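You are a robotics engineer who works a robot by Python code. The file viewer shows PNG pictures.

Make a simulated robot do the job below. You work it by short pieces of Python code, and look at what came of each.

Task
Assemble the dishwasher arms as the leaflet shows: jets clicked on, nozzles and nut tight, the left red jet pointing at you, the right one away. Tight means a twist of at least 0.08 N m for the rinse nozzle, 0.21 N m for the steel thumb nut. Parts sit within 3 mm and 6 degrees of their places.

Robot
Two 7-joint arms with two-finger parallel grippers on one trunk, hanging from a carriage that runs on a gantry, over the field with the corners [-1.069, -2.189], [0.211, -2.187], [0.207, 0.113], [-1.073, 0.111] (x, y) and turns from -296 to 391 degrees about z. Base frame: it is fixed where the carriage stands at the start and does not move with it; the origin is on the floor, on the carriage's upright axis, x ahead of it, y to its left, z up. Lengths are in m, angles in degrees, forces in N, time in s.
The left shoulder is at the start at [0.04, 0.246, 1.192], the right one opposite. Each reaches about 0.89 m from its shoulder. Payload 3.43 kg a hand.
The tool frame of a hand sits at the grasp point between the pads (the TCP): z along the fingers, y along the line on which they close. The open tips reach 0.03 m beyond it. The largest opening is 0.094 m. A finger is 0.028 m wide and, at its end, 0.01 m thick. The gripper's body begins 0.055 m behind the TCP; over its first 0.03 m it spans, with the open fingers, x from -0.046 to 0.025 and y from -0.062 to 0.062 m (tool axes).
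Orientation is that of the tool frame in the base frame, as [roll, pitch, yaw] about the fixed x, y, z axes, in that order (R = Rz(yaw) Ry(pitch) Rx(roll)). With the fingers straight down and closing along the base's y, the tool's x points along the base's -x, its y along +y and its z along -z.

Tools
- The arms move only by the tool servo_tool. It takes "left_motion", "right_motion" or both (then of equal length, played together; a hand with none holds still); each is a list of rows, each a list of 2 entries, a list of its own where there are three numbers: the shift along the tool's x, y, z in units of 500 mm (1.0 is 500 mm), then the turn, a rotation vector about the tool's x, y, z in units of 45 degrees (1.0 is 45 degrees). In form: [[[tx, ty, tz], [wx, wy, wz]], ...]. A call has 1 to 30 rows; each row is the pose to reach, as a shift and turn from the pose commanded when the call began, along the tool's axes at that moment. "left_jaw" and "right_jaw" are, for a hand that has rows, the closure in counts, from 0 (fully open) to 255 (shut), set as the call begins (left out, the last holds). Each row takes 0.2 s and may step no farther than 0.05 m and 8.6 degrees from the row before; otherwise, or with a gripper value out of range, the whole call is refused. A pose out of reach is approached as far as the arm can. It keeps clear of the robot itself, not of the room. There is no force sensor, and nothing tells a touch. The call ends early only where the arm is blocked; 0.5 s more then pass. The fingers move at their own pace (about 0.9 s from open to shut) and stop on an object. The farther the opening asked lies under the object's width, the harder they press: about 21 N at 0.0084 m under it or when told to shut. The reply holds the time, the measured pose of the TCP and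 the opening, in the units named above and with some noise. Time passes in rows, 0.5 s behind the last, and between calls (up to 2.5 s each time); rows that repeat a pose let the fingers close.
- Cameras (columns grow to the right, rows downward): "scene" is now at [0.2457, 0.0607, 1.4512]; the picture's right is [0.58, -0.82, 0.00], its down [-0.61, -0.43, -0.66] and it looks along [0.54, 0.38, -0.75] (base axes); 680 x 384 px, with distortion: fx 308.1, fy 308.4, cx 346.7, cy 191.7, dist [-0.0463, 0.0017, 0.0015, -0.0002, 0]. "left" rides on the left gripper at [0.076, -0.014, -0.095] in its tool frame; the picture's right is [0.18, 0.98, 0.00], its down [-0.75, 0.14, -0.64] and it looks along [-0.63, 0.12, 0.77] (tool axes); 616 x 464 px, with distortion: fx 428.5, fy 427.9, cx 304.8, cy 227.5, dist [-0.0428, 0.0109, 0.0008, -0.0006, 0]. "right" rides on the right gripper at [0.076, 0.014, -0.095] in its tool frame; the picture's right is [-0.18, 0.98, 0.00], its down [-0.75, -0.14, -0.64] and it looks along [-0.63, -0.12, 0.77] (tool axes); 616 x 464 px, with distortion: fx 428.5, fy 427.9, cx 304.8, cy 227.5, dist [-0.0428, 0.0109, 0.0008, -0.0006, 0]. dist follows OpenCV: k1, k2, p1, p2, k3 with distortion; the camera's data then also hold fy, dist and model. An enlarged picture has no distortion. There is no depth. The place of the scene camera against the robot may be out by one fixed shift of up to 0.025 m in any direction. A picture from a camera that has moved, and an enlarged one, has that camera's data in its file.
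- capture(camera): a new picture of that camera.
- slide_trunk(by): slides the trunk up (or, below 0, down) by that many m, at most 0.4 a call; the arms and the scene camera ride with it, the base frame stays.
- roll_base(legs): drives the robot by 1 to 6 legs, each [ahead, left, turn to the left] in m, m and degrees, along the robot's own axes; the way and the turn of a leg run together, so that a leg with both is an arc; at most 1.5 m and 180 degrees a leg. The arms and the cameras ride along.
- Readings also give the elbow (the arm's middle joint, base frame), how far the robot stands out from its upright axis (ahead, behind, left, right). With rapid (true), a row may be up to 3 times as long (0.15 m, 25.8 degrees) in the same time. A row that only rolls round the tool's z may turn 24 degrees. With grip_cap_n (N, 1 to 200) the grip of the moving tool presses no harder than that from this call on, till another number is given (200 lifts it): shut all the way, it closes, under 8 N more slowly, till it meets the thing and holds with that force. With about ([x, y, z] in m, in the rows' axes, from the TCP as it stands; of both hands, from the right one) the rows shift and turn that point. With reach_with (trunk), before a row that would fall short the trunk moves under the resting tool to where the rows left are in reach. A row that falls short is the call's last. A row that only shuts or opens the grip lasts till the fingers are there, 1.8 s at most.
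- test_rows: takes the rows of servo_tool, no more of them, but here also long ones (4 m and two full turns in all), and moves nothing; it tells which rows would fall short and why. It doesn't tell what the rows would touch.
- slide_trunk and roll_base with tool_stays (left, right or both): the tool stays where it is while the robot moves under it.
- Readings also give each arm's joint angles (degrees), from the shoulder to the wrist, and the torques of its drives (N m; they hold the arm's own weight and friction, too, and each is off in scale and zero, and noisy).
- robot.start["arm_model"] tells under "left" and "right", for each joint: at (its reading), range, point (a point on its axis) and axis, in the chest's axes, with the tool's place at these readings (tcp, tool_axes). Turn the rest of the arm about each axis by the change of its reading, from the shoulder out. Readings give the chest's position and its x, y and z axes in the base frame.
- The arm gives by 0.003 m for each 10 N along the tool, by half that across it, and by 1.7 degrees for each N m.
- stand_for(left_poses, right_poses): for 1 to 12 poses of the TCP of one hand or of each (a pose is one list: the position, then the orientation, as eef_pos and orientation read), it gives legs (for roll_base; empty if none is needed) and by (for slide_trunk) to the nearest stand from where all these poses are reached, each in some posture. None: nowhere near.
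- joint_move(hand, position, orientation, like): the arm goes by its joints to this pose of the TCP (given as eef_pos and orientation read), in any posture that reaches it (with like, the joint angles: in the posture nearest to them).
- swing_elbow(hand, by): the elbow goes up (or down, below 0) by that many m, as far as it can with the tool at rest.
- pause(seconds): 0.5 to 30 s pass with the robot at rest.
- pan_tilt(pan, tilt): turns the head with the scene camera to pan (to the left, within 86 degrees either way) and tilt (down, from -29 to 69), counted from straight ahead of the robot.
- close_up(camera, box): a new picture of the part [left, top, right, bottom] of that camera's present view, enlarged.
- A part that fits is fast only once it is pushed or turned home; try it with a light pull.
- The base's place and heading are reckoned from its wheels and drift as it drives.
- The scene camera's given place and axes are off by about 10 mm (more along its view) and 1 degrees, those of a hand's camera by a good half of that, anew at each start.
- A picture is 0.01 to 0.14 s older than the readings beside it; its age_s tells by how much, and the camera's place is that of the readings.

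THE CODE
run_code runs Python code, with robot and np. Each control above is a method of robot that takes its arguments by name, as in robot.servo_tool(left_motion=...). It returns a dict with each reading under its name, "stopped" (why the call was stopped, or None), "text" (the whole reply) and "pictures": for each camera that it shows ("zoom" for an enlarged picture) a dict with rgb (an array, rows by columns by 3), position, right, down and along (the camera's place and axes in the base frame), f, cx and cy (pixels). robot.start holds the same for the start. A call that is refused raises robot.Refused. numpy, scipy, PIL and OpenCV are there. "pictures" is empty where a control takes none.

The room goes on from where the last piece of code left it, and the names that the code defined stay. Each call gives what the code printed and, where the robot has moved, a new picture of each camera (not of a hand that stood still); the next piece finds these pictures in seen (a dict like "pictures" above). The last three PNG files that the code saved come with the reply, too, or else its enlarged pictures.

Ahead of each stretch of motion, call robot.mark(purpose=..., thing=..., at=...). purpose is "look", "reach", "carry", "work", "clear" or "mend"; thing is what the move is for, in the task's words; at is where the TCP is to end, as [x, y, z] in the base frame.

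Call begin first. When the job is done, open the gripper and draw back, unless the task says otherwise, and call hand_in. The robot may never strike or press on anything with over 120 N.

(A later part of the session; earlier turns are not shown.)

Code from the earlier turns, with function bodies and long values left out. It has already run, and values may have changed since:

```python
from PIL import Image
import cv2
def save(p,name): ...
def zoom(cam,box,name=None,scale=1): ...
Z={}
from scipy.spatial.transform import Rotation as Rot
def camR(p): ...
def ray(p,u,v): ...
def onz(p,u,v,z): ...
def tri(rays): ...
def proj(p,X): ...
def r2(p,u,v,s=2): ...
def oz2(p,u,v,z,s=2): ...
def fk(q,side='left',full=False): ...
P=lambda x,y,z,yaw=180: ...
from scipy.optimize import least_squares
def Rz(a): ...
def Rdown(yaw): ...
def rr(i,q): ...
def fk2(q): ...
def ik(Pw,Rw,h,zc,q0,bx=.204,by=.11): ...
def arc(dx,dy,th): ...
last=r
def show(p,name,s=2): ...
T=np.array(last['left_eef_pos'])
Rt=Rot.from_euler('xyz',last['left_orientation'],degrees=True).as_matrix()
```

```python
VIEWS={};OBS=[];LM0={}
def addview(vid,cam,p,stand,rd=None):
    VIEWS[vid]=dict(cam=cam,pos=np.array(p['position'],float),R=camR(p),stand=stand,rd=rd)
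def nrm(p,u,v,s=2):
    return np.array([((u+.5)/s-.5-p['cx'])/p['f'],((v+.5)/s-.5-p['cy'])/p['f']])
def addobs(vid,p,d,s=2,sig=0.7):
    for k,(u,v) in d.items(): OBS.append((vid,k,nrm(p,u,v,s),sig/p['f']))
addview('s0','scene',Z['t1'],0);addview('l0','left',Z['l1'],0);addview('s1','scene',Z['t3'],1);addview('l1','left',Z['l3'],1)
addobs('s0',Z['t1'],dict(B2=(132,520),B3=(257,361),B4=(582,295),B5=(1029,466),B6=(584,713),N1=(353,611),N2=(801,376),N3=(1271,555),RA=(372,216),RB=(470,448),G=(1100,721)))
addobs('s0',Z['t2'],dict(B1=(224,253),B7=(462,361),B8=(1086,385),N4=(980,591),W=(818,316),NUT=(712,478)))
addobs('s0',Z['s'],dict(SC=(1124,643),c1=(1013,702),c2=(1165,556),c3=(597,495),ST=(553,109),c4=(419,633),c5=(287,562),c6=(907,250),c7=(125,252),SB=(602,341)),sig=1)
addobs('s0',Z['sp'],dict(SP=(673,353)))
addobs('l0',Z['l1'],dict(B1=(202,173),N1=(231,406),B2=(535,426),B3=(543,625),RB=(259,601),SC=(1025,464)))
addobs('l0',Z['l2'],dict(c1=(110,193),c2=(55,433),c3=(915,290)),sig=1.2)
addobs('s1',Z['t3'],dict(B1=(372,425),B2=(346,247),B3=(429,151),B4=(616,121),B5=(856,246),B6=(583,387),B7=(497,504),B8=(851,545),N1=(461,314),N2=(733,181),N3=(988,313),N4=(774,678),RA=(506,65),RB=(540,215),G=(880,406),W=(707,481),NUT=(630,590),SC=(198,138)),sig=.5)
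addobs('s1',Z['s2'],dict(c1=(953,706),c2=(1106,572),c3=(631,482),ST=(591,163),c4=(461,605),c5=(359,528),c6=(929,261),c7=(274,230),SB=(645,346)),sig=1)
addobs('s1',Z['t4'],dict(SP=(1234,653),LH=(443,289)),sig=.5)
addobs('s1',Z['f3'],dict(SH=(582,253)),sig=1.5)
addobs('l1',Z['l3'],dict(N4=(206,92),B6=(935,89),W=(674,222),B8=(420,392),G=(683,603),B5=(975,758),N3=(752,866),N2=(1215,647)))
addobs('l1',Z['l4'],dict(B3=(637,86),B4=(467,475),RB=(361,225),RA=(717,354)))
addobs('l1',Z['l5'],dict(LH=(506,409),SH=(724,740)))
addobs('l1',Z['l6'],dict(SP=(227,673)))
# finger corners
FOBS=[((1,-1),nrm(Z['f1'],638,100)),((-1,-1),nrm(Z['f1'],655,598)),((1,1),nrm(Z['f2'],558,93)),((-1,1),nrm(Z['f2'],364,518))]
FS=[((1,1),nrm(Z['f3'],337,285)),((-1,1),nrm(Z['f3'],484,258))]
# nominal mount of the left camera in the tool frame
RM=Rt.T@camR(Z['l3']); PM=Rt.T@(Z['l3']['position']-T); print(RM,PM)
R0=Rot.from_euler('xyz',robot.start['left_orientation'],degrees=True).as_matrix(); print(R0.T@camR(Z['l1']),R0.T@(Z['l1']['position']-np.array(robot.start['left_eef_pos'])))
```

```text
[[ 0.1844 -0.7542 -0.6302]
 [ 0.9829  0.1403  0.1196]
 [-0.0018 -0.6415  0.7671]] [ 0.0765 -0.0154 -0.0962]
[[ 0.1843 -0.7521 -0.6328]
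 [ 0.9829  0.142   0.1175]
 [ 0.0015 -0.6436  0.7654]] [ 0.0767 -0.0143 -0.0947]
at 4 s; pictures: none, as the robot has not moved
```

```python
PM=np.array([.076,-.014,-.095])
a_=np.array([-.6315,.1178,.7665]);a_/=np.linalg.norm(a_); r_=np.array([.1843,.9829,0]); r_-=a_*(a_@r_); r_/=np.linalg.norm(r_); RM=np.stack([r_,np.cross(a_,r_),a_],1)
def rv(v): return Rot.from_rotvec(v).as_matrix()
CAL=dict(hl=np.zeros(6),hs=np.zeros(6),sh=np.zeros(3),fg=np.array([.0135,.0475,.03]))
LM={};STANDS={0:np.zeros(3)};VN={};REF=1
ZGROUPS=[['B%d'%i for i in range(1,9)],['N%d'%i for i in range(1,5)],['RA','RB'],['c%d'%i for i in range(1,8)]]
EXTRA=[]
def campose(v,cal,st,n):
    h=cal['hl'] if v['cam']=='left' else cal['hs']
    R=v['R']@rv(h[3:]); P=v['pos']+v['R']@h[:3]
    if v['cam']=='scene': P=P+cal['sh']
    if n is not None: R=rv(n[3:])@R;P=P+n[:3]
    if v['stand']!=REF:
        s=st[v['stand']]; Q=rv([0,0,s[2]]); c=np.array([.2,.11,0]); P=Q@(P-c)+c+[s[0],s[1],0];R=Q@R
    return P,R
def ba(verbose=True,nl=(.0007,.0015)):
    names=sorted({o[1] for o in OBS}); vids=[v for v in VIEWS if any(o[0]==v for o in OBS)]; sts=sorted({VIEWS[v]['stand'] for v in vids}-{REF})
    for k in names:
        if k not in LM:
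            rs=[]
            for o in OBS:
                if o[1]==k:
                    P,R=campose(VIEWS[o[0]],CAL,STANDS,VN.get(o[0]));d=R@np.r_[o[2],1];rs.append((P,d/np.linalg.norm(d)))
            LM[k]=tri(rs)[0] if len(rs)>1 else rs[0][0]+rs[0][1]*(0.87-rs[0][0][2])/rs[0][1][2]
    x0=np.r_[CAL['hl'],CAL['hs'],CAL['sh'],CAL['fg'],np.concatenate([STANDS.get(s,np.zeros(3)) for s in sts]),np.concatenate([VN.get(v,np.zeros(6)) for v in vids]),np.concatenate([LM[k] for k in names])]
    oi=np.array([vids.index(o[0]) for o in OBS]);ol=np.array([names.index(o[1]) for o in OBS]);ou=np.array([o[2] for o in OBS]);osg=np.array([o[3] for o in OBS])
    def un(x):
        cal=dict(hl=x[:6],hs=x[6:12],sh=x[12:15],fg=x[15:18]);i=18
        st={s:x[i+3*j:i+3*j+3] for j,s in enumerate(sts)};i+=3*len(sts)
        vn={v:x[i+6*j:i+6*j+6] for j,v in enumerate(vids)};i+=6*len(vids)
        return cal,st,vn,x[i:].reshape(-1,3)
    def f(x):
        cal,st,vn,L=un(x)
        PR=[campose(VIEWS[v],cal,st,vn[v]) for v in vids];Ps=np.array([a for a,b in PR]);Rs=np.array([b for a,b in PR])
        c=np.einsum('nji,nj->ni',Rs[oi],L[ol]-Ps[oi]); res=[((c[:,:2]/c[:,2:]-ou)/osg[:,None]).ravel()]
        Rc=RM@rv(cal['hl'][3:]);Pc=PM+RM@cal['hl'][:3];fg=cal['fg']
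        for (sx,sy),u in FOBS:
            c=Rc.T@(fg*[sx,sy,1]-Pc);res.append((c[:2]/c[2]-u)/.0015)
        Pl,Rl=PR[vids.index('l1')];Rtool=Rl@Rc.T;Tt=Pl-Rtool@Pc;P,R=PR[vids.index('s1')]
        for (sx,sy),u in FS:
            c=R.T@(Tt+Rtool@(fg*[sx,sy,1])-P);res.append((c[:2]/c[2]-u)/.001)
        res+= [cal['hl'][:3]/.005,cal['hl'][3:]/.01,cal['hs'][:3]/.012,cal['hs'][3:]/.018,cal['sh']/.012,(fg-[.0135,.0475,.03])/[.001,.0007,.0004]]
        for s in sts: res.append(st[s]/[.004,.004,.006])
        for v in vids:
            a,b=(nl if VIEWS[v]['cam']=='left' else (.001,.003)); res.append(vn[v]/([a]*3+[b]*3))
        for g in ZGROUPS:
            z=np.array([L[names.index(k),2] for k in g if k in names])
            if len(z)>1: res.append((z-z.mean())/.0001)
        Ld=dict(zip(names,L))
        for e in EXTRA: res.append(np.atleast_1d(e(Ld)))
        res.append(((L-x0[-L.size:].reshape(-1,3))/1.0).ravel())
        return np.concatenate(res)
    s=least_squares(f,x0,x_scale=.001,loss='soft_l1',f_scale=2.,max_nfev=30)
    cal,st,vn,L=un(s.x);CAL.update(cal);STANDS.update(st);VN.update(vn);LM.update(dict(zip(names,L)))
    sd=np.sqrt(np.diag(np.linalg.inv(s.jac.T@s.jac)))
    rs=s.fun[:2*len(OBS)].reshape(-1,2)
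    if verbose:
        print('rms',np.sqrt((rs**2).mean()),'hl',CAL['hl'],'sd',sd[:6],'\nhs',CAL['hs'],CAL['sh'],'fg',CAL['fg'],'stands',STANDS,'cam in tool',PM+RM@CAL['hl'][:3])
        print('finger res',s.fun[2*len(OBS):2*len(OBS)+12])
        for o,e in zip(OBS,rs):
            if np.abs(e).max()>3: print('  outlier',o[0],o[1],e)
    return dict(zip(names,sd[-L.size:].reshape(-1,3)))
sd=ba()
for k in sd: print(k,LM[k],sd[k])
print(VN)
```

```text
rms 1.5991441435546563 hl [ 0.0052 -0.0062 -0.0154 -0.0182 -0.012  -0.0002] sd [0.0009 0.0006 0.0018 0.0029 0.0048 0.0023] 
hs [ 0.0001  0.0045  0.0095  0.0002 -0.0056  0.006 ] [ 0.0029  0.002  -0.0101] fg [0.0139 0.0487 0.0293] stands {0: array([ 0.0065,  0.0012, -0.0025])} cam in tool [ 0.0914 -0.0116 -0.1028]
finger res [-0.4664  0.4878  0.6362 -0.7878 -0.1549 -0.7156  0.268  -0.0411 -0.4085  0.6574  0.6626  0.3569]
  outlier s1 LH [-11.5244 -10.8735]
  outlier s1 SH [-9.8751 -4.2555]
B1 [0.6672 0.2845 0.8758] [0.002  0.0012 0.0035]
B2 [0.72   0.3395 0.8758] [0.0022 0.0016 0.0035]
B3 [0.776  0.3429 0.8758] [0.0027 0.0018 0.0035]
B4 [0.8348 0.2948 0.8758] [0.0032 0.0016 0.0035]
B5 [0.8411 0.1915 0.8758] [0.0034 0.0014 0.0035]
B6 [0.7264 0.2364 0.8758] [0.0023 0.0012 0.0035]
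B7 [0.6704 0.2328 0.8758] [0.002  0.0011 0.0035]
B8 [0.7327 0.133  0.8758] [0.0025 0.0016 0.0035]
G [0.7909 0.1522 0.8671] [0.003  0.0015 0.0037]
LH [0.9178 0.3524 0.9129] [0.0171 0.0048 0.0204]
N1 [0.7231 0.2878 0.8767] [0.0023 0.0014 0.0036]
N2 [0.8378 0.2431 0.8767] [0.0033 0.0014 0.0036]
N3 [0.8442 0.1396 0.8768] [0.0035 0.0017 0.0036]
N4 [0.6769 0.1297 0.8767] [0.0022 0.0016 0.0036]
NUT [0.6728 0.181  0.8756] [0.0023 0.0013 0.004 ]
RA [0.8304 0.3459 0.877 ] [0.0033 0.002  0.0037]
RB [0.7776 0.291  0.877 ] [0.0028 0.0015 0.0037]
SB [0.7293 0.6295 0.8871] [0.0039 0.006  0.0053]
SC [0.7318 0.4262 0.8613] [0.0024 0.0023 0.0036]
SH [1.     0.3757 0.9218] [0.0233 0.0066 0.0209]
SP [0.9673 0.0355 0.8792] [0.0049 0.0026 0.0039]
ST [0.7287 0.6293 0.9725] [0.0037 0.0058 0.0043]
W [0.7297 0.1848 0.8627] [0.0025 0.0013 0.0037]
c1 [0.6943 0.4391 0.8599] [0.0023 0.0023 0.0036]
c2 [0.7719 0.4389 0.8599] [0.0028 0.0025 0.0036]
c3 [0.6934 0.6047 0.8599] [0.0024 0.004  0.0036]
c4 [0.6165 0.6051 0.8599] [0.0022 0.0039 0.0036]
c5 [0.616  0.6627 0.8599] [0.0023 0.0045 0.0036]
c6 [0.8511 0.6056 0.8599] [0.0035 0.0043 0.0036]
c7 [0.6951 0.8303 0.8599] [0.0027 0.0064 0.0036]
{'s0': array([-0.0004,  0.0004, -0.    ,  0.0009,  0.0025,  0.0011]), 'l0': array([ 0.0004, -0.0002, -0.0002, -0.0002, -0.002 , -0.0001]), 's1': array([ 0.0004, -0.0003, -0.0002,  0.0008, -0.0015, -0.0013]), 'l1': array([ 0.0022,  0.0002,  0.0017, -0.0001, -0.0013, -0.0006])}
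at 4 s; pictures: none, as the robot has not moved
```

```python
print(nrm(Z['l4'],884,786),nrm(Z['l5'],506,409),nrm(Z['f2'],1084,79))
print(nrm(Z['l3'],975,758),nrm(Z['l4'],21,686)); print(nrm(Z['l3'],752,866),nrm(Z['l6'],371,91))
print(nrm(Z['t4'],443,289),nrm(Z['f3'],476,466)); print(nrm(Z['t4'],672,656),nrm(Z['t3'],856,246)); print(nrm(Z['s2'],1329,670),nrm(Z['t3'],429,151))
for k in ['l3','l4','l5','l6','f2','t3','t4','f3','s2']: print(k,Z[k]['position'],Z[k]['along'],Z[k]['right'],Z[k]['f'],Z[k]['rgb'].shape)
```

```text
[ 0.463  -0.1363] [ 0.4628 -0.1366] [ 0.4629 -0.1362]
[ 0.0133 -0.1885] [ 0.0131 -0.1885]
[-0.0906 -0.1382] [-0.0902 -0.1378]
[ 0.1666 -0.1166] [ 0.1671 -0.1163]
[0.29   0.0813] [0.2903 0.0816]
[0.0524 0.029 ] [0.0531 0.0288]
l3 [0.6496 0.271  1.2407] [ 0.5846 -0.2673 -0.766 ] [0.4175 0.9087 0.0015] 1073.4 (462, 616, 3)
l4 [0.6496 0.271  1.2407] [ 0.5846 -0.2673 -0.766 ] [0.4175 0.9087 0.0015] 959.0 (462, 616, 3)
l5 [0.6496 0.271  1.2407] [ 0.5846 -0.2673 -0.766 ] [0.4175 0.9087 0.0015] 1205.5 (462, 616, 3)
l6 [0.6496 0.271  1.2407] [ 0.5846 -0.2673 -0.766 ] [0.4175 0.9087 0.0015] 1195.3 (462, 616, 3)
f2 [0.6496 0.271  1.2407] [ 0.5846 -0.2673 -0.766 ] [0.4175 0.9087 0.0015] 1622.5 (462, 616, 3)
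t3 [0.4115 0.0858 1.4484] [ 0.4949  0.4111 -0.7655] [ 0.639  -0.7692  0.    ] 899.9 (385, 680, 3)
t4 [0.4115 0.0858 1.4484] [ 0.4949  0.4111 -0.7655] [ 0.639  -0.7692  0.    ] 927.3 (385, 680, 3)
f3 [0.4115 0.0858 1.4484] [ 0.4949  0.4111 -0.7655] [ 0.639  -0.7692  0.    ] 1373.4 (385, 680, 3)
s2 [0.4115 0.0858 1.4484] [ 0.4949  0.4111 -0.7655] [ 0.639  -0.7692  0.    ] 1063.5 (385, 680, 3)
at 4 s; pictures: none, as the robot has not moved
```

```python
for i in range(3): sd=ba()
for k in ['B1','B5','LH','SH','SP','ST']: print(k,LM[k],sd[k])
for k in ['LH','SH','SP','B4','RA']:
    for o in OBS:
        if o[1]==k:
            P_,R_=campose(VIEWS[o[0]],CAL,STANDS,VN.get(o[0]));d=R_@np.r_[o[2],1];print(k,o[0],P_+d*(0.88-P_[2])/d[2],d/-d[2])
```

```text
rms 0.4169310855010168 hl [ 0.0035 -0.006  -0.0119 -0.0112 -0.0029 -0.0001] sd [0.0007 0.0005 0.0015 0.0024 0.0041 0.0022] 
hs [ 0.0016  0.0045  0.0088 -0.0069 -0.0122  0.0074] [ 0.0037  0.0012 -0.0101] fg [0.0136 0.0479 0.03  ] stands {0: array([ 0.0015,  0.0002, -0.0022])} cam in tool [ 0.0887 -0.0128 -0.1003]
finger res [-0.0045  0.1993  0.1456 -0.5215 -0.2045 -0.1334 -0.0589  0.6215 -0.3862  0.117  -0.2406 -0.213 ]
rms 0.41696412359318685 hl [ 0.0035 -0.006  -0.0119 -0.0112 -0.0029 -0.0001] sd [0.0007 0.0005 0.0015 0.0024 0.0041 0.0022] 
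hs [ 0.0016  0.0045  0.0088 -0.0069 -0.0122  0.0074] [ 0.0037  0.0012 -0.0101] fg [0.0136 0.0479 0.03  ] stands {0: array([ 0.0015,  0.0002, -0.0022])} cam in tool [ 0.0887 -0.0128 -0.1003]
finger res [-0.0045  0.1993  0.1454 -0.5213 -0.2045 -0.1335 -0.0591  0.6214 -0.3862  0.1168 -0.2409 -0.213 ]
rms 0.4169641514398364 hl [ 0.0035 -0.006  -0.0119 -0.0112 -0.0029 -0.0001] sd [0.0007 0.0005 0.0015 0.0024 0.0041 0.0022] 
hs [ 0.0016  0.0045  0.0088 -0.0069 -0.0122  0.0074] [ 0.0037  0.0012 -0.0101] fg [0.0136 0.0479 0.03  ] stands {0: array([ 0.0015,  0.0002, -0.0022])} cam in tool [ 0.0887 -0.0128 -0.1003]
finger res [-0.0045  0.1993  0.1454 -0.5213 -0.2045 -0.1335 -0.0591  0.6214 -0.3862  0.1168 -0.2409 -0.213 ]
B1 [0.6659 0.286  0.8644] [0.0013 0.0012 0.003 ]
B5 [0.8418 0.1921 0.8644] [0.0024 0.0013 0.003 ]
LH [0.9465 0.3637 0.8696] [0.0042 0.0023 0.0043]
SH [1.0565 0.395  0.862 ] [0.0077 0.0032 0.0064]
SP [0.972  0.0342 0.8651] [0.0037 0.0023 0.0034]
ST [0.7284 0.6374 0.9617] [0.0033 0.0053 0.0041]
LH s1 [0.9367 0.3585 0.88  ] [ 0.9451  0.4944 -1.    ]
LH l1 [0.938  0.3614 0.88  ] [ 0.8145  0.2242 -1.    ]
SH s1 [1.0358 0.3852 0.88  ] [ 1.1257  0.543  -1.    ]
SH l1 [1.037  0.3896 0.88  ] [ 1.0851  0.3013 -1.    ]
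SP s0 [0.9534 0.0349 0.88  ] [ 1.2692 -0.0495 -1.    ]
SP s1 [0.9577 0.0355 0.88  ] [ 0.9833 -0.0941 -1.    ]
SP l1 [0.9587 0.044  0.88  ] [ 0.8712 -0.6431 -1.    ]
B4 s0 [0.8192 0.2904 0.88  ] [ 1.0258  0.4139 -1.    ]
B4 s1 [0.8237 0.2912 0.88  ] [ 0.7392  0.3716 -1.    ]
B4 l1 [0.8273 0.2963 0.88  ] [ 0.5122  0.0464 -1.    ]
RA s0 [0.8156 0.3414 0.88  ] [ 1.0193  0.5065 -1.    ]
RA s1 [0.8199 0.3416 0.88  ] [ 0.7323  0.4635 -1.    ]
RA l1 [0.8236 0.3465 0.88  ] [ 0.5021  0.1836 -1.    ]
at 4 s; pictures: none, as the robot has not moved
```

```python
def cp(p,vid):
    P_,R_=campose(VIEWS[vid],CAL,STANDS,VN.get(vid)); q=dict(p); q.update(position=P_,right=R_[:,0],down=R_[:,1],along=R_[:,2]); return q
for k in sorted(LM): print(k,LM[k])
def wid(p,a,b,X):
    o,d1=r2(p,*a);_,d2=r2(p,*b); return np.linalg.norm(np.cross(X-o,d1))+np.linalg.norm(np.cross(X-o,d2))
def hgt(p,u,v,xy):
    o,d=r2(p,u,v); t=(np.array(xy)[:2]-o[:2])@d[:2]/(d[:2]@d[:2]); return o+d*t
l3=cp(Z['l3'],'l1');l5=cp(Z['l5'],'l1');l6=cp(Z['l6'],'l1');s2=cp(Z['s2'],'s1');t2=cp(Z['t2'],'s0');t3=cp(Z['t3'],'s1');f3=cp(Z['f3'],'s1')
print('green OD',wid(l3,(582,598),(786,598),LM['G']),'ID',wid(l3,(639,602),(727,602),LM['G']))
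print('washer OD',wid(l3,(585,218),(765,222),LM['W']),'ID',wid(l3,(648,222),(700,222),LM['W']))
print('blue',wid(l3,(882,78),(990,78),LM['B6']-[0,0,.004]),'nozzle',wid(t2,(304,105),(396,105),LM['N1']-[0,0,.009]),'nut',wid(t2,(630,482),(797,484),LM['NUT']))
print('LH',wid(f3,(388,466),(565,470),LM['LH']),wid(f3,(447,466),(505,466),LM['LH']))
print('spacer',wid(l6,(167,670),(288,672),LM['SP']),wid(l6,(190,673),(264,673),LM['SP']))
print('spindle',wid(s2,(602,277),(645,266),LM['ST']-[0,0,.05]),'thread',wid(s2,(584,186),(608,180),LM['ST']-[0,0,.01]),'boss',wid(s2,(582,355),(710,340),LM['SB']))
print('shoulder',hgt(s2,603,208,LM['ST']))
def front(p,X,rad,u,v):
    o=p['position'];e=(o[:2]-X[:2]);e/=np.linalg.norm(e);return hgt(p,u,v,X[:2]+e*rad)
print('blue bottom',front(t2,LM['B1'],.0087,221,338),'green bottom',front(t2,LM['G'],.021,1083,276),'washer b',front(t2,LM['W'],.0165,812,390),'nut b',front(t2,LM['NUT'],.016,708,579),'noz b',front(t2,LM['N4'],.0095,960,684))
print('hub b',front(f3,LM['LH'],.0255,458,582),'spacer b',front(l6,LM['SP'],.0135,238,567))
```

```text
B1 [0.6659 0.286  0.8644]
B2 [0.719  0.342  0.8644]
B3 [0.7755 0.3457 0.8645]
B4 [0.8353 0.297  0.8644]
B5 [0.8418 0.1921 0.8644]
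B6 [0.7257 0.2372 0.8644]
B7 [0.6692 0.2336 0.8644]
B8 [0.7325 0.1324 0.8644]
G [0.7916 0.1521 0.8551]
LH [0.9465 0.3637 0.8696]
N1 [0.7224 0.2896 0.8653]
N2 [0.8386 0.2445 0.8652]
N3 [0.8452 0.1395 0.8653]
N4 [0.6761 0.1287 0.8652]
NUT [0.6723 0.1811 0.8637]
RA [0.8313 0.3492 0.8647]
RB [0.7779 0.2931 0.8647]
SB [0.7278 0.637  0.8753]
SC [0.73   0.4297 0.8504]
SH [1.0565 0.395  0.862 ]
SP [0.972  0.0342 0.8651]
ST [0.7284 0.6374 0.9617]
W [0.7291 0.1849 0.8514]
c1 [0.6913 0.4422 0.8502]
c2 [0.7692 0.442  0.8502]
c3 [0.69   0.6098 0.8502]
c4 [0.6122 0.6103 0.8502]
c5 [0.6114 0.6687 0.8502]
c6 [0.8481 0.6097 0.8502]
c7 [0.6905 0.8377 0.8502]
green OD 0.03972020919741394 ID 0.01713949411312055
washer OD 0.03142855845566342 ID 0.009093134098956034
blue 0.017872921958081364 nozzle 0.01926661285549865 nut 0.03089541776570567
LH 0.050964600135247604 0.01669307899347918
spacer 0.027700040235103647 0.016919544782106312
spindle 0.015825947469290988 thread 0.00866210153810407 boss 0.04732594746197982
shoulder [0.728  0.6376 0.9417]
blue bottom [0.6587 0.2811 0.8483] green bottom [0.7713 0.1459 0.8488] washer b [0.7138 0.178  0.8487] nut b [0.658  0.173  0.8541] noz b [0.667 0.125 0.849]
hub b [0.9241 0.3513 0.8467] spacer b [0.9604 0.0411 0.8435]
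at 4 s; pictures: none, as the robot has not moved
```

```python
from scipy.spatial.transform import Slerp
def eul(o): return Rot.from_euler('xyz',o,degrees=True).as_matrix()
def yawof(R): return np.degrees(np.arctan2(R[1,0],R[0,0]))
ST=dict(P=np.array(last['left_eef_pos']),yaw=144.7,tilt=np.zeros(3),R=eul([180,0,144.7]))
LOG=[]
def jaw(w): return int(round(np.clip(255*(1-w/0.0942),0,255)))
def plan(wps,vmax=.045,wmax=8.,rad=.03,acc=.018,end=None):
    """wps: list of (pos,yaw); rounded corners, eased speed; returns list of (pos,yaw)"""
    pts=[np.r_[ST['P'],ST['yaw']]]+[np.r_[p,y] for p,y in wps]
    k=vmax/wmax
    L=lambda a,b:max(np.linalg.norm((b-a)[:3]),abs(b[3]-a[3])*k)
    pts=[pts[0]]+[b for a,b in zip(pts,pts[1:]) if L(a,b)>1e-7]
    if len(pts)==1: return [(pts[0][:3],pts[0][3])]
    d=[pts[0]]
    for i in range(1,len(pts)-1):
        a,b,c=pts[i-1:i+2]; r_=rad[i-1] if np.ndim(rad) else rad
        r1=min(r_,L(a,b)*(.5 if i>1 else .7));r2_=min(r_,L(b,c)*(.5 if i<len(pts)-2 else .7))
        p0=b+(a-b)*r1/L(a,b);p2=b+(c-b)*r2_/L(b,c)
        for t in np.linspace(0,1,12): d.append((1-t)**2*p0+2*t*(1-t)*b+t*t*p2)
    d.append(pts[-1]);d=np.array(d)
    s=np.r_[0,np.cumsum([L(a,b)+1e-9 for a,b in zip(d,d[1:])])];S=s[-1]
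    end=end or acc
    n=1
    while True:
        st=np.minimum(np.minimum(acc*(np.arange(n)+.7),end*(n-np.arange(n)-.4)),vmax)
        if st.sum()>=S: break
        n+=1
    ss=np.cumsum(st)*S/st.sum()
    out=np.stack([np.interp(ss,s,d[:,j]) for j in range(4)],1)
    return [(o[:3],o[3]) for o in out]
def Rof(yaw): return rv(ST['tilt'])@Rdown(yaw)
def torows(path):
    rows=[];R0=ST['R']
    for p,y in path:
        t=R0.T@(np.array(p)-ST['P'])/.5
        dy=np.radians(y-ST['yaw'])
        w=Rot.from_matrix(R0.T@Rof(y)).as_rotvec()
        if abs(dy)>2.5: w=np.array([0,0,-dy])
        rows.append([[float(a) for a in t],[float(a) for a in np.degrees(w)/45]])
    return rows
def rep(r):
    Pm=np.array(r['left_eef_pos']);Rm=eul(r['left_orientation'])
    e=np.degrees(Rot.from_matrix(Rm@ST['R'].T).as_rotvec())
    print('t',r['time'],'cmd',ST['P'],round(ST['yaw'],1),'err mm',np.round((Pm-ST['P'])*1000,1),'deg',np.round(e,1),'gap',r['left_finger_gap'],'q',r['left_joint angles'],'tq',r['left_joint torques'],'zc',r['chest position'][2],'STOP '+str(r['stopped']) if r['stopped'] else '')
def run(path,w=None,cap=None,quiet=False,**kw):
    global last
    a=dict(left_motion=torows(path))
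    if w is not None: a['left_jaw']=jaw(w)
    if cap is not None: a['grip_cap_n']=cap
    r=robot.servo_tool(**a,**kw); last=r
    ST['P']=np.array(path[-1][0],float);ST['yaw']=float(path[-1][1]);ST['R']=Rof(ST['yaw'])
    LOG.append((ST['P'].copy(),ST['yaw'],{k:v for k,v in r.items() if k!='pictures'}))
    if not quiet or r['stopped']: rep(r)
    if r['stopped']: print(r['text']); raise RuntimeError('stopped')
    return r
def go(wps,w=None,cap=None,**kw): return run(plan(wps,**kw),w,cap)
def grip(w,cap=None): return run([(ST['P'],ST['yaw'])],w,cap)
def test(path): print(robot.test_rows(left_motion=torows(path))['text'])
G=LM['G']
path=plan([((G[0],G[1],.94),90)]);print(len(path))
test(path+[((G[0],G[1],.879),90),((G[0],G[1],1.02),90),((.728,.637,1.02),90),((.728,.637,.91),90),((.728,.637,1.02),90),((.9465,.3637,1.0),90),((.9465,.3637,.88),90)])
```

```text
9
every row is in reach
at 4 s; pictures: scene
```

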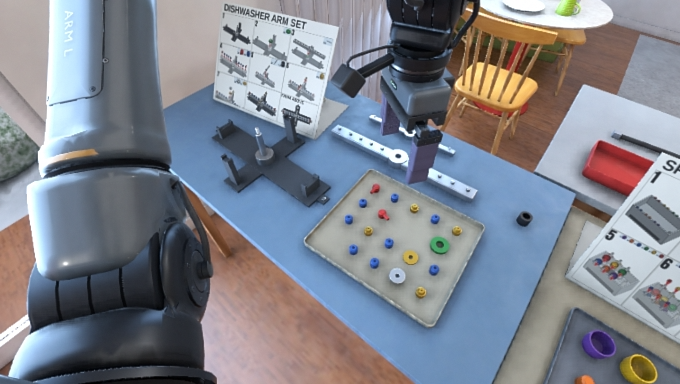

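```python
robot.mark(purpose='reach',thing='green ring',at=[float(G[0]),float(G[1]),.879])
r=run(path,w=.056)
print(r['pictures'].keys()); p=r['pictures']['left']; print(p['position'],p['age_s'])
```

```text
t 5.9 cmd [0.7916 0.1521 0.94  ] 90.0 err mm [-0.9  0.   0. ] deg [0.1 0.3 0. ] gap 0.0561 q [-42.0, 135.7, 21.3, 109.6, -51.1, 21.1, 87.7] tq [17.08, 6.3, 6.39, -2.98, -0.1, 0.14, 0.06] zc 1.1919 
dict_keys([])
Traceback (most recent call last):
  File "code21", line 4, in <module>
    print(r['pictures'].keys()); p=r['pictures']['left']; print(p['position'],p['age_s'])
                                   ~~~~~~~~~~~~~^^^^^^^^
KeyError: 'left'
at 6 s; pictures: scene, left
```

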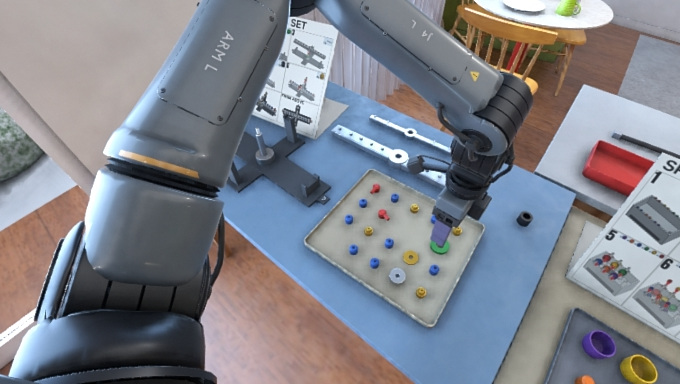

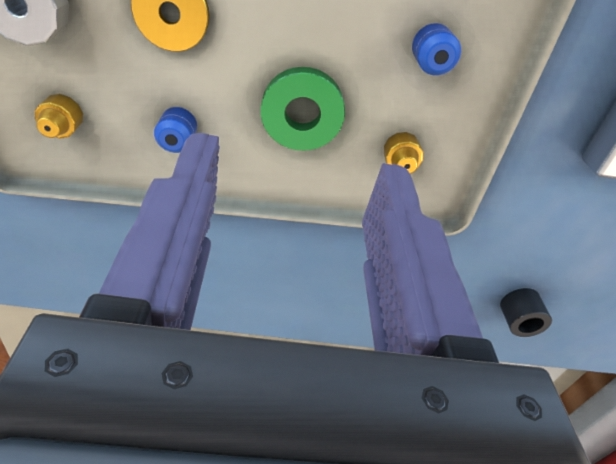

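```python
from scipy.ndimage import map_coordinates,gaussian_filter,gaussian_filter1d
NV=[0]
def newview(cam='left',stand=None):
    p=robot.capture(camera=cam)['pictures'][cam]; NV[0]+=1; vid='%s%d'%(cam[0],NV[0]+1)
    addview(vid,cam,p,CUR[0] if stand is None else stand,{k:v for k,v in last.items() if k!='pictures'}); VIEWS[vid]['full']=p; return vid
CUR=[1]
def projs(p,X):
    c=(np.atleast_2d(X)-p['position'])@np.stack([p['right'],p['down'],p['along']],1); return np.stack([p['f']*c[:,0]/c[:,2]+p['cx'],p['f']*c[:,1]/c[:,2]+p['cy']],1)
def zat(vid,X,size=None):
    v=VIEWS[vid];pf=cp(v['full'],vid);u=proj(pf,X);H,W_=pf['rgb'].shape[:2]
    w=W_/6 if size is None else max(W_/6,size*pf['f']/np.linalg.norm(X-pf['position'])*W_/H);h=w*H/W_
    if not(0<u[0]<W_ and 0<u[1]<H): return None
    w=min(w,W_);h=min(h,H)
    x0=np.clip(u[0]-w/2,0,W_-w);y0=np.clip(u[1]-h/2,0,H-h)
    return cp(zoom(v['cam'],[int(x0),int(y0),int(x0+w),int(y0+h)]),vid)
def fitcircle(p,C,rad,search=.002,arcs=None,sign=0,fixr=False,n=90,coarse=.0):
    """edge of a level circle at height C[2]; returns centre, radius, rms, inlier share"""
    img=gaussian_filter(p['rgb'].astype(float),(1,1,0));C=np.array(C,float)
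    th=np.radians(np.linspace(0,360,n,endpoint=False) if arcs is None else np.concatenate([np.linspace(a,b,n//len(arcs)) for a,b in arcs]))
    E=np.stack([np.cos(th),np.sin(th),0*th],1)
    def samp(X):
        u=projs(p,X.reshape(-1,3));return np.stack([map_coordinates(img[...,c],[u[:,1],u[:,0]],order=1,mode='nearest') for c in range(3)],1).reshape(X.shape)
    if coarse:
        g=np.arange(-coarse,coarse+1e-9,.00025);best=None;dl=min(.0004,rad*.3)
        O=np.array([[a,b,0] for a in g for b in g])
        d=samp(C+O[:,None]+E*(rad+dl))-samp(C+O[:,None]+E*(rad-dl))
        sc=np.sqrt(np.linalg.norm(d,axis=2)).mean(1) if sign==0 else np.sqrt(np.maximum(sign*d.sum(2),0)).mean(1)
        C=C+O[sc.argmax()]
    for it in range(3):
        rs=rad+np.linspace(-search,search,61); pr=samp(C+E[:,None,:]*rs[None,:,None])
        dv=gaussian_filter1d(pr,1.2,axis=1,order=1); g=np.linalg.norm(dv,axis=2) if sign==0 else sign*dv.sum(2)
        j=np.clip(g.argmax(1),1,59);ii=np.arange(len(th));a,b,c=g[ii,j-1],g[ii,j],g[ii,j+1]
        rr_=rs[j]+np.clip(.5*(a-c)/(a-2*b+c-1e-9),-1,1)*(rs[1]-rs[0]); pts=C[:2]+E[:,:2]*rr_[:,None]
        s=least_squares(lambda x:(np.linalg.norm(pts-x[:2],axis=1)-(rad if fixr else x[2])),[C[0],C[1],rad],loss='cauchy',f_scale=.00008,x_scale=.001)
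        C[:2]=s.x[:2]; rad=rad if fixr else s.x[2]; search=max(search*.6,.0004)
    inl=np.abs(s.fun)<.0002
    return C,rad,np.sqrt((s.fun[inl]**2).mean()) if inl.any() else 9,inl.mean()
def draw(p,circles,s=2,pts=()):
    im=cv2.resize(p['rgb'].astype(np.uint8),None,fx=s,fy=s,interpolation=cv2.INTER_CUBIC)
    for C,rad in circles:
        th=np.linspace(0,2*np.pi,48);u=(projs(p,np.array(C)+rad*np.stack([np.cos(th),np.sin(th),0*th],1))+.5)*s-.5
        for a in u: cv2.circle(im,(int(round(a[0])),int(round(a[1]))),1,(255,0,255),-1)
    for X in pts:
        a=(projs(p,X)[0]+.5)*s-.5; cv2.drawMarker(im,(int(round(a[0])),int(round(a[1]))),(0,255,0),cv2.MARKER_CROSS,12,1)
    return im
def sheet(ims,name,cols=3):
    h=max(i.shape[0] for i in ims);w=max(i.shape[1] for i in ims);cols=min(cols,len(ims));rows=-(-len(ims)//cols);S=np.zeros((h*rows,w*cols,3),np.uint8)
    for k,i in enumerate(ims): S[k//cols*h:k//cols*h+i.shape[0],k%cols*w:k%cols*w+i.shape[1]]=i
    Image.fromarray(S).save(name)
HR=dict(G=.0085,W=.0045,NUT=.0042,SP=.0085,LH=.0085,SH=.0085); HR.update({'B%d'%i:.0029 for i in range(1,9)}); HR.update({'N%d'%i:.0013 for i in range(1,5)})
def measure(vid,names,coarse=.004,add=True,name='a.png',s=.7):
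    ims=[];out={}
    for k in names:
        p=zat(vid,LM[k],HR[k]*2+.012)
        if p is None: print(k,'out of view');continue
        C,rad,rms,inl=fitcircle(p,LM[k],HR[k],search=min(.001,HR[k]*.5),sign=1,coarse=coarse)
        ok=inl>.55 and abs(rad-HR[k])<.0006
        print(k,'d mm',np.round((C-LM[k])*1000,2),'r',round(rad*1000,2),'inl',round(inl,2),'' if ok else 'BAD')
        ims.append(draw(p,[(C,rad)],s));out[k]=C
        if ok and add:
            u=projs(p,C)[0];OBS.append((vid,k,np.array([(u[0]-p['cx'])/p['f'],(u[1]-p['cy'])/p['f']]),max(.0004,.00006/np.linalg.norm(C-p['position']))))
    if name and ims: sheet(ims,name)
    return out
v=newview(); measure(v,['G','W','NUT','N4','B8','B5','N3','SP'])
```

```text
G d mm [0.24 0.13 0.  ] r 8.51 inl 1.0 
W d mm [ 1.14 -0.03  0.  ] r 4.49 inl 1.0 
NUT d mm [2.62 0.66 0.  ] r 4.36 inl 0.7 
N4 d mm [1.5  0.56 0.  ] r 1.51 inl 1.0 
B8 d mm [1.03 0.58 0.  ] r 2.95 inl 1.0 
B5 d mm [ 0.02 -0.16  0.  ] r 2.93 inl 1.0 
N3 d mm [-0.03  0.44  0.  ] r 1.48 inl 0.97 
SP d mm [-2.03  1.51  0.  ] r 8.47 inl 1.0
at 6 s; pictures: a.png
```

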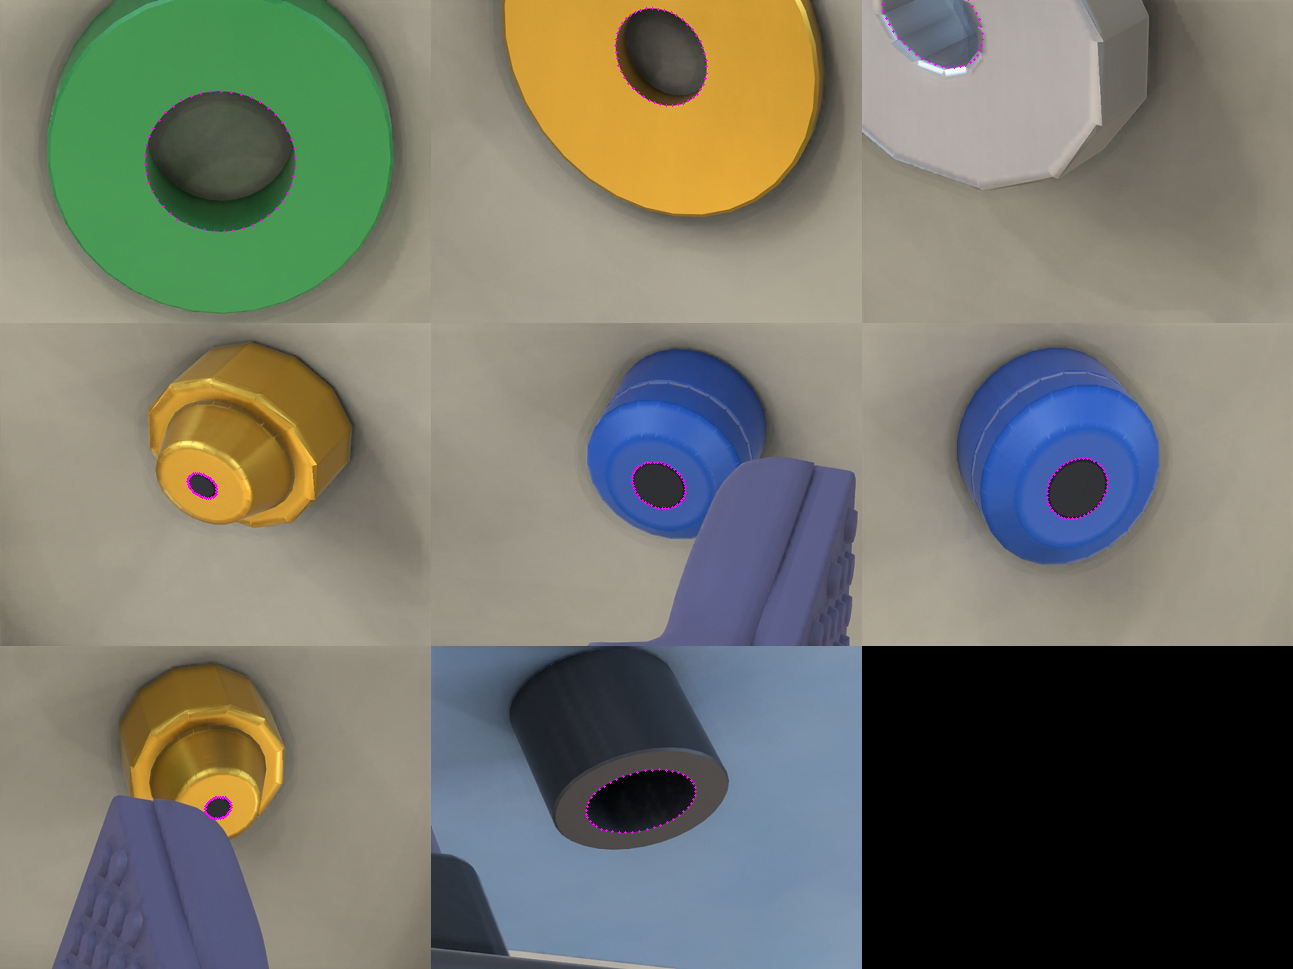

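```python
HR.update({'N%d'%i:.0015 for i in range(1,5)})
sd=ba()
for k in ['G','W','B5','B8','N3','SP','LH','SH','ST','SB']: print(k,LM[k],sd[k])
print(VN[v])
Z['g1']=zoom('left',[140,125,290,238],'a.png',2);Z['g2']=zoom('left',[310,155,460,268],'b.png',2)
def toolcam(p):
    q=dict(p);Rc=RM@rv(CAL['hl'][3:]);q.update(position=PM+RM@CAL['hl'][:3],right=Rc[:,0],down=Rc[:,1],along=Rc[:,2]);return q
for sx in (1,-1):
  for sy in (-1,1):
    fg=CAL['fg']; X=np.array([sx*fg[0],sy*(fg[1]-(.0941-.0561)/2),fg[2]]); print(sx,sy,(projs(toolcam(Z['g1' if sy<0 else 'g2']),X)[0]+.5)*2-.5)
```

```text
rms 0.4190098055396245 hl [ 0.0033 -0.0059 -0.0127 -0.0112 -0.0011  0.0006] sd [0.0004 0.0004 0.0012 0.002  0.0022 0.002 ] 
hs [ 0.0013  0.0044  0.0082 -0.0063 -0.0119  0.008 ] [ 0.0025 -0.0001 -0.0092] fg [0.0137 0.0481 0.03  ] stands {0: array([-0.    ,  0.0003, -0.0017])} cam in tool [ 0.089  -0.0131 -0.1009]
finger res [ 0.047   0.2769  0.1125 -0.4116 -0.2145 -0.2126 -0.0948  0.5036 -0.3752  0.0749 -0.2674 -0.2435]
  outlier l1 RB [ 3.2317 -0.4649]
G [0.7922 0.1515 0.8532] [0.0007 0.0008 0.0014]
W [0.7296 0.1845 0.8491] [0.0007 0.0007 0.0014]
B5 [0.8431 0.1917 0.8623] [0.0008 0.0008 0.0014]
B8 [0.7329 0.1317 0.8622] [0.0007 0.0008 0.0013]
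N3 [0.8466 0.1388 0.8631] [0.0009 0.0009 0.0014]
SP [0.9738 0.0328 0.8631] [0.0014 0.0013 0.0015]
LH [0.9489 0.3646 0.8672] [0.0024 0.0013 0.0028]
SH [1.0601 0.3963 0.8594] [0.0058 0.0021 0.0053]
ST [0.7291 0.6402 0.9601] [0.0032 0.0044 0.0036]
SB [0.7285 0.6398 0.8732] [0.0033 0.0046 0.0044]
[ 0.      0.0001  0.0002 -0.0001 -0.0003  0.0007]
1 -1 [650.6076  95.5777]
1 1 [595.2299  66.9764]
-1 -1 [619.2057 610.0209]
-1 1 [427.5812 538.9105]
at 6 s; pictures: a.png, b.png
```

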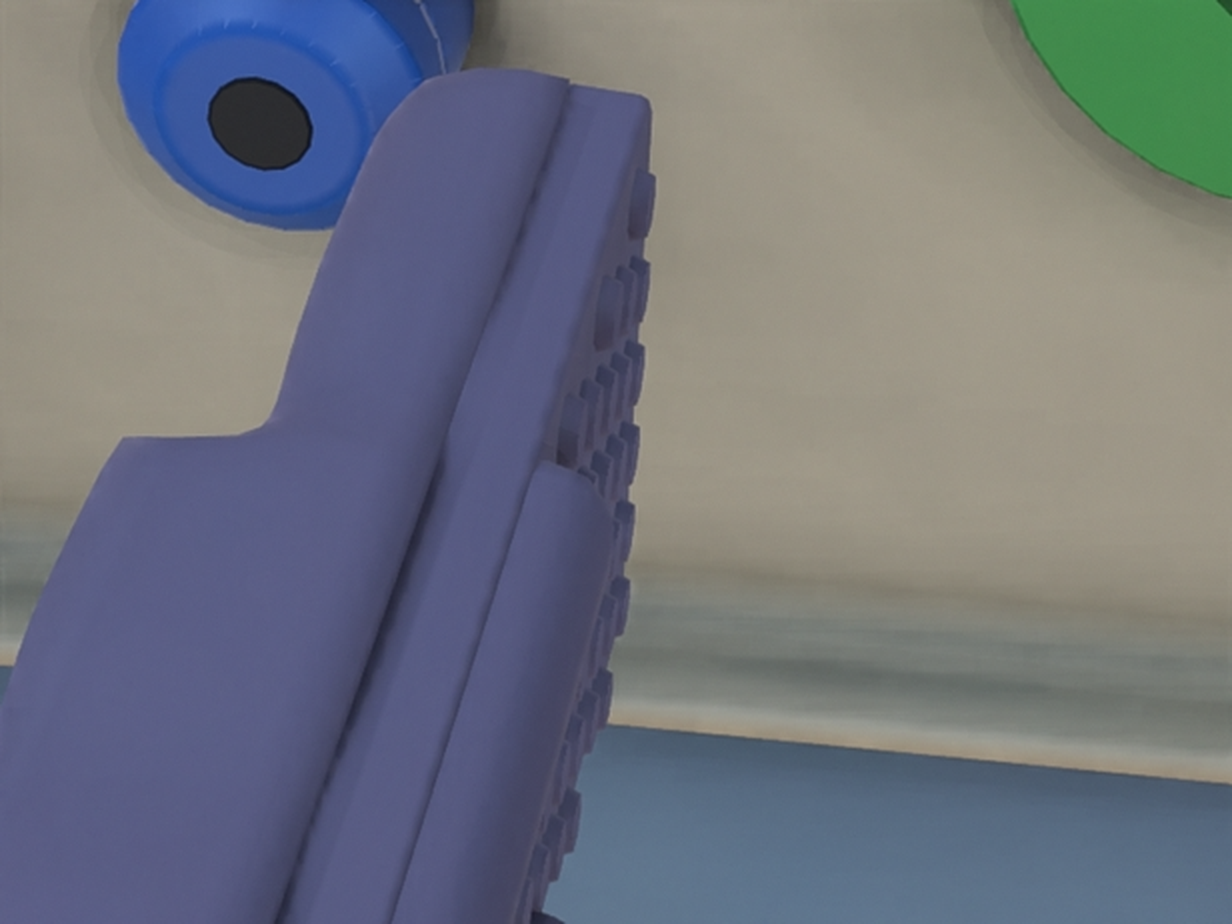

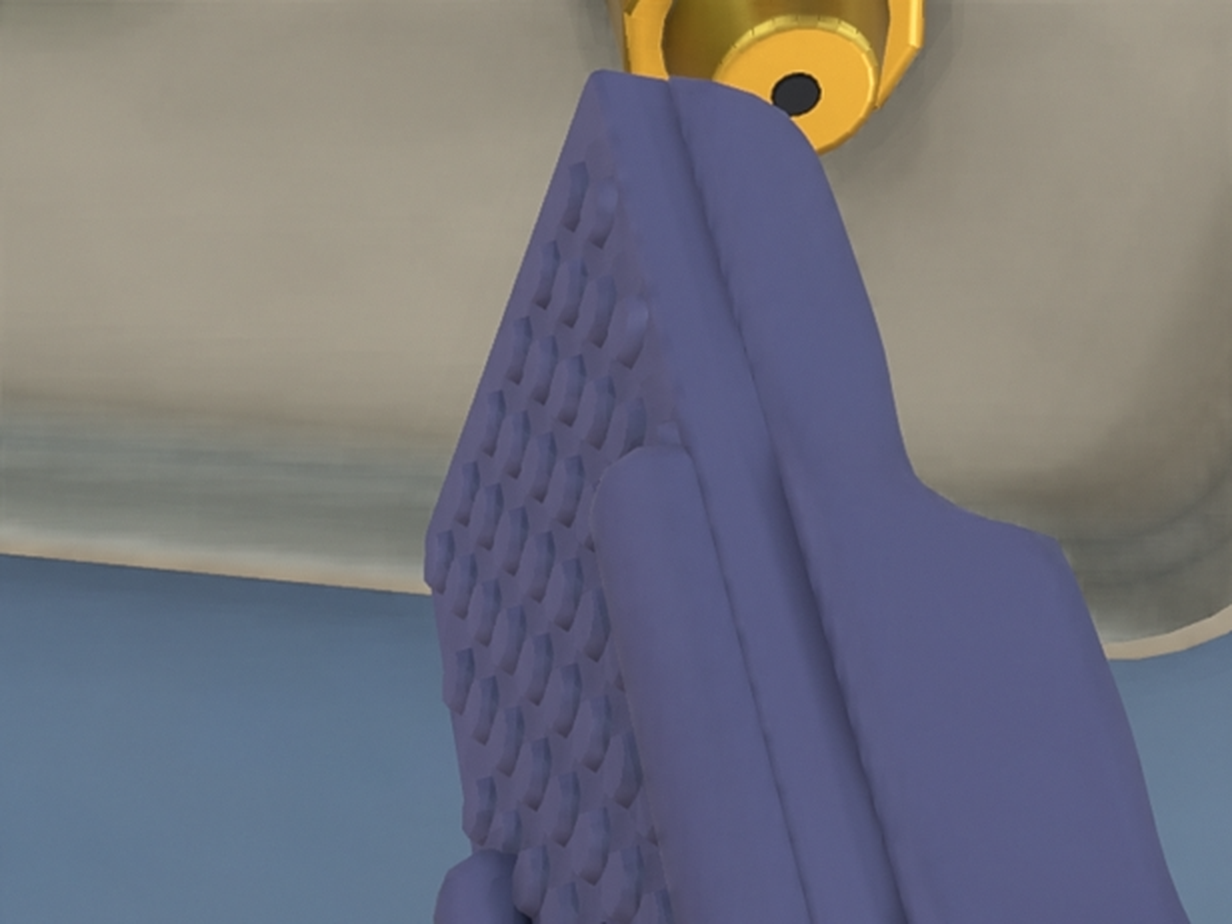

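```python
def toolpose(vid):
    P_,R_=campose(VIEWS[vid],CAL,STANDS,VN.get(vid));Rc=RM@rv(CAL['hl'][3:]);Rt_=R_@Rc.T
    return P_-Rt_@(PM+RM@CAL['hl'][:3]),Rt_
def off(vid):
    Tt,Rt_=toolpose(vid); tip=Tt+Rt_@[0,0,.03]
    o=tip-(ST['P']+ST['R']@[0,0,.03]); e=np.degrees(Rot.from_matrix(Rt_@ST['R'].T).as_rotvec())
    print('tip off mm',np.round(o*1000,2),'deg',np.round(e,2)); return o
o=off(v)
tg=np.array([LM['G'][0],LM['G'][1],.8788])-o
r=go([(tg,90)])
v=newview(); measure(v,['G','B8','N3','N4']); 
sd=ba(); o=off(v); print(LM['G'],sd['G'],toolpose(v)[0])
```

```text
tip off mm [-1.37 -0.39  0.17] deg [-0.02  0.26  0.02]
t 7.1 cmd [0.7935 0.1519 0.8786] 90.0 err mm [0.1 2.7 0.7] deg [-0.1  0.1  0.2] gap 0.0561 q [-51.2, 135.9, 21.4, 107.0, -45.7, 15.6, 87.8] tq [17.65, 6.06, 6.07, -2.82, -0.1, -0.01, -0.07] zc 1.1919 
G d mm [0.72 2.51 0.  ] r 8.46 inl 1.0 
B8 d mm [2.04 3.01 0.  ] r 2.97 inl 0.84 
N3 d mm [-0.87 -3.33  0.  ] r 1.18 inl 0.61 
N4 out of view
rms 2.0277759430434803 hl [ 0.0038 -0.0059 -0.0131 -0.0114 -0.004  -0.0007] sd [0.0004 0.0004 0.0012 0.0021 0.0023 0.002 ] 
hs [ 0.0009  0.0023  0.008  -0.0088 -0.009   0.0087] [-0.     -0.0014 -0.0075] fg [0.0138 0.0482 0.03  ] stands {0: array([-0.0022,  0.0013, -0.002 ])} cam in tool [ 0.0894 -0.0126 -0.1013]
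finger res [ 0.0009  0.1414  0.1927 -0.534  -0.32   -0.0321 -0.1949  0.8012 -0.5979  0.1232 -0.6688 -0.1852]
  outlier l1 RB [ 3.2113 -0.4739]
  outlier l2 G [ 5.1853 -7.2031]
  outlier l2 N3 [-3.6322  3.2546]
  outlier l3 G [-1.1683 21.9884]
  outlier l3 N3 [  1.7207 -11.1633]
tip off mm [-0.73  2.93  0.55] deg [0.03 0.87 1.81]
[0.7937 0.1495 0.8489] [0.0008 0.0009 0.0015] [0.7933 0.1548 0.8792]
at 7 s; pictures: scene, left, a.png
```

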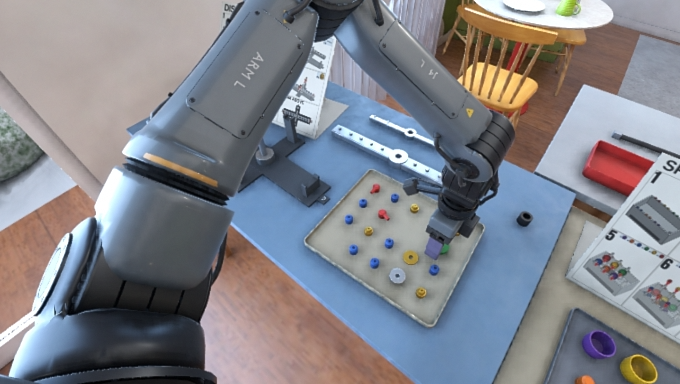

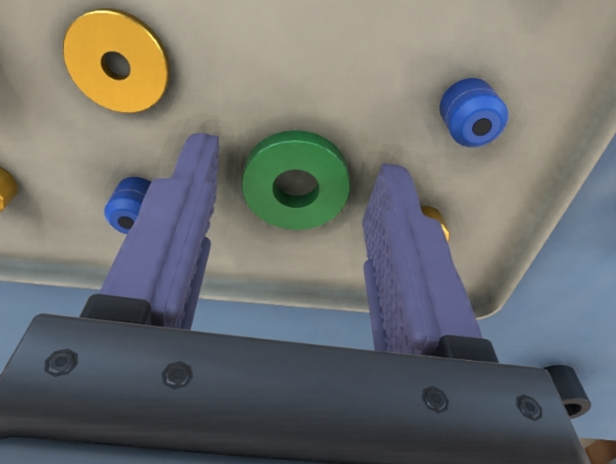

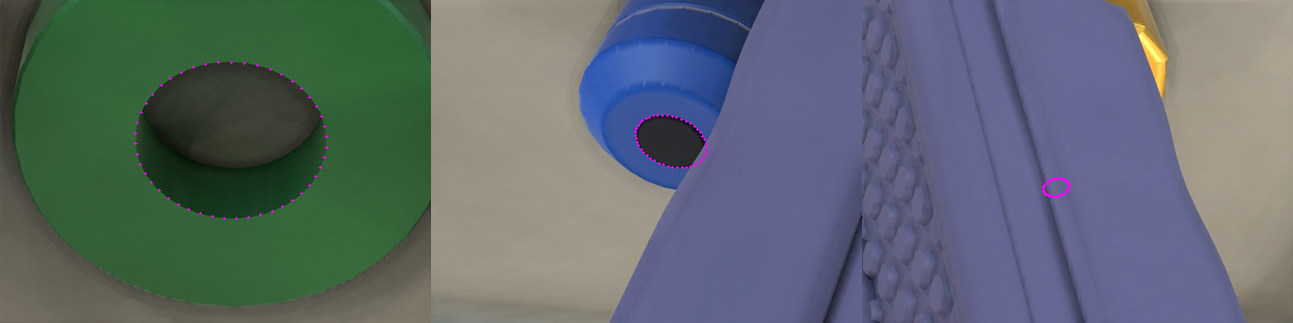

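```python
OBS[:]=[o for o in OBS if not(o[0]==v and o[1]=='N3')]
VN[v]=np.zeros(6); LM['G']=np.array([0.7922,0.1515,0.8532])
measure(v,['W','B5'])
sd=ba(nl=(.0015,.002)); o=off(v); print(LM['G'],sd['G'],toolpose(v)[0],VN[v],VIEWS[v]['pos'])
for vid in ['l1','l2','l3']:
    V=VIEWS[vid];Rt_=V['R']@RM.T; print(vid,V['pos']-Rt_@PM,V['rd']['left_eef_pos'] if V['rd'] else None,toolpose(vid)[0],VN[vid])
```

```text
W d mm [0.14 2.03 0.  ] r 4.58 inl 1.0 
B5 d mm [-0.58  2.41  0.  ] r 3.01 inl 1.0 
rms 0.41522455299321215 hl [ 0.0032 -0.0058 -0.0126 -0.011  -0.0006  0.0006] sd [0.0004 0.0005 0.0013 0.0025 0.0025 0.002 ] 
hs [ 0.0015  0.0044  0.0082 -0.0063 -0.0121  0.0078] [ 0.0023 -0.0003 -0.0093] fg [0.0137 0.0481 0.03  ] stands {0: array([-0.0003,  0.0002, -0.0013])} cam in tool [ 0.0889 -0.0132 -0.1009]
finger res [ 0.0612  0.2239  0.0711 -0.4305 -0.243  -0.2011 -0.1467  0.5156 -0.3647  0.0171 -0.3365 -0.2828]
  outlier l1 RB [ 3.3034 -0.4698]
tip off mm [-1.03  1.04  0.53] deg [0.02 0.23 0.18]
[0.7927 0.1515 0.8519] [0.001  0.0011 0.0017] [0.7926 0.1529 0.8792] [-0.0004 -0.0004  0.0016 -0.0006  0.0001 -0.0003] [0.7792 0.2292 0.9726]
l1 [0.7199 0.2387 1.1457] None [0.72   0.2385 1.1452] [ 0.0001 -0.0001 -0.0006 -0.0005  0.0001 -0.0002]
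l2 [0.7902 0.1516 0.94  ] [0.7907, 0.1521, 0.94] [0.7908 0.1519 0.9394] [ 0.0005  0.0003 -0.0005  0.0003 -0.0003  0.0011]
l3 [0.7931 0.1533 0.8775] [0.7936, 0.1546, 0.8793] [0.7926 0.1529 0.8792] [-0.0004 -0.0004  0.0016 -0.0006  0.0001 -0.0003]
at 7 s; pictures: a.png
```

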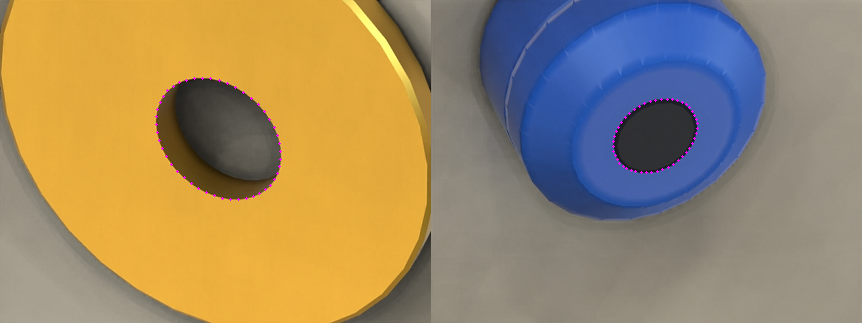

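```python
p=zat(v,LM['G'],.06)
C,rad,rms,inl=fitcircle(p,LM['G'],.0085,.001,sign=1);print(C,rad,inl)
C2,rad2,rms,inl=fitcircle(p,LM['G'],.02,.0015,arcs=[(190,350)]);print(C2,rad2,inl)
cs=[(C,rad),(C2,rad2)]
for dz in (.005,.006,.007):
    C3,r3,rms,inl=fitcircle(p,C-[0,0,dz],rad,.0012,arcs=[(210,330)],fixr=True);print(dz,C3-C,inl)
cs.append((C-[0,0,.006],rad));cs.append((C-[0,0,.006],rad2))
save(draw(p,cs),'a.png');Tt,Rt_=toolpose(v);print(Rt_.T@(C-Tt))
```

```text
[0.7927 0.1515 0.8519] 0.00864896947548075 1.0
[0.7926 0.1519 0.8519] 0.019905086978084796 0.8444444444444444
0.005 [-0.0007  0.0008 -0.005 ] 0.36666666666666664
0.006 [-0.0002  0.0014 -0.006 ] 0.9888888888888889
0.007 [-0.0001  0.0007 -0.007 ] 1.0
[-0.0014  0.0002  0.0272]
at 7 s; pictures: a.png
```

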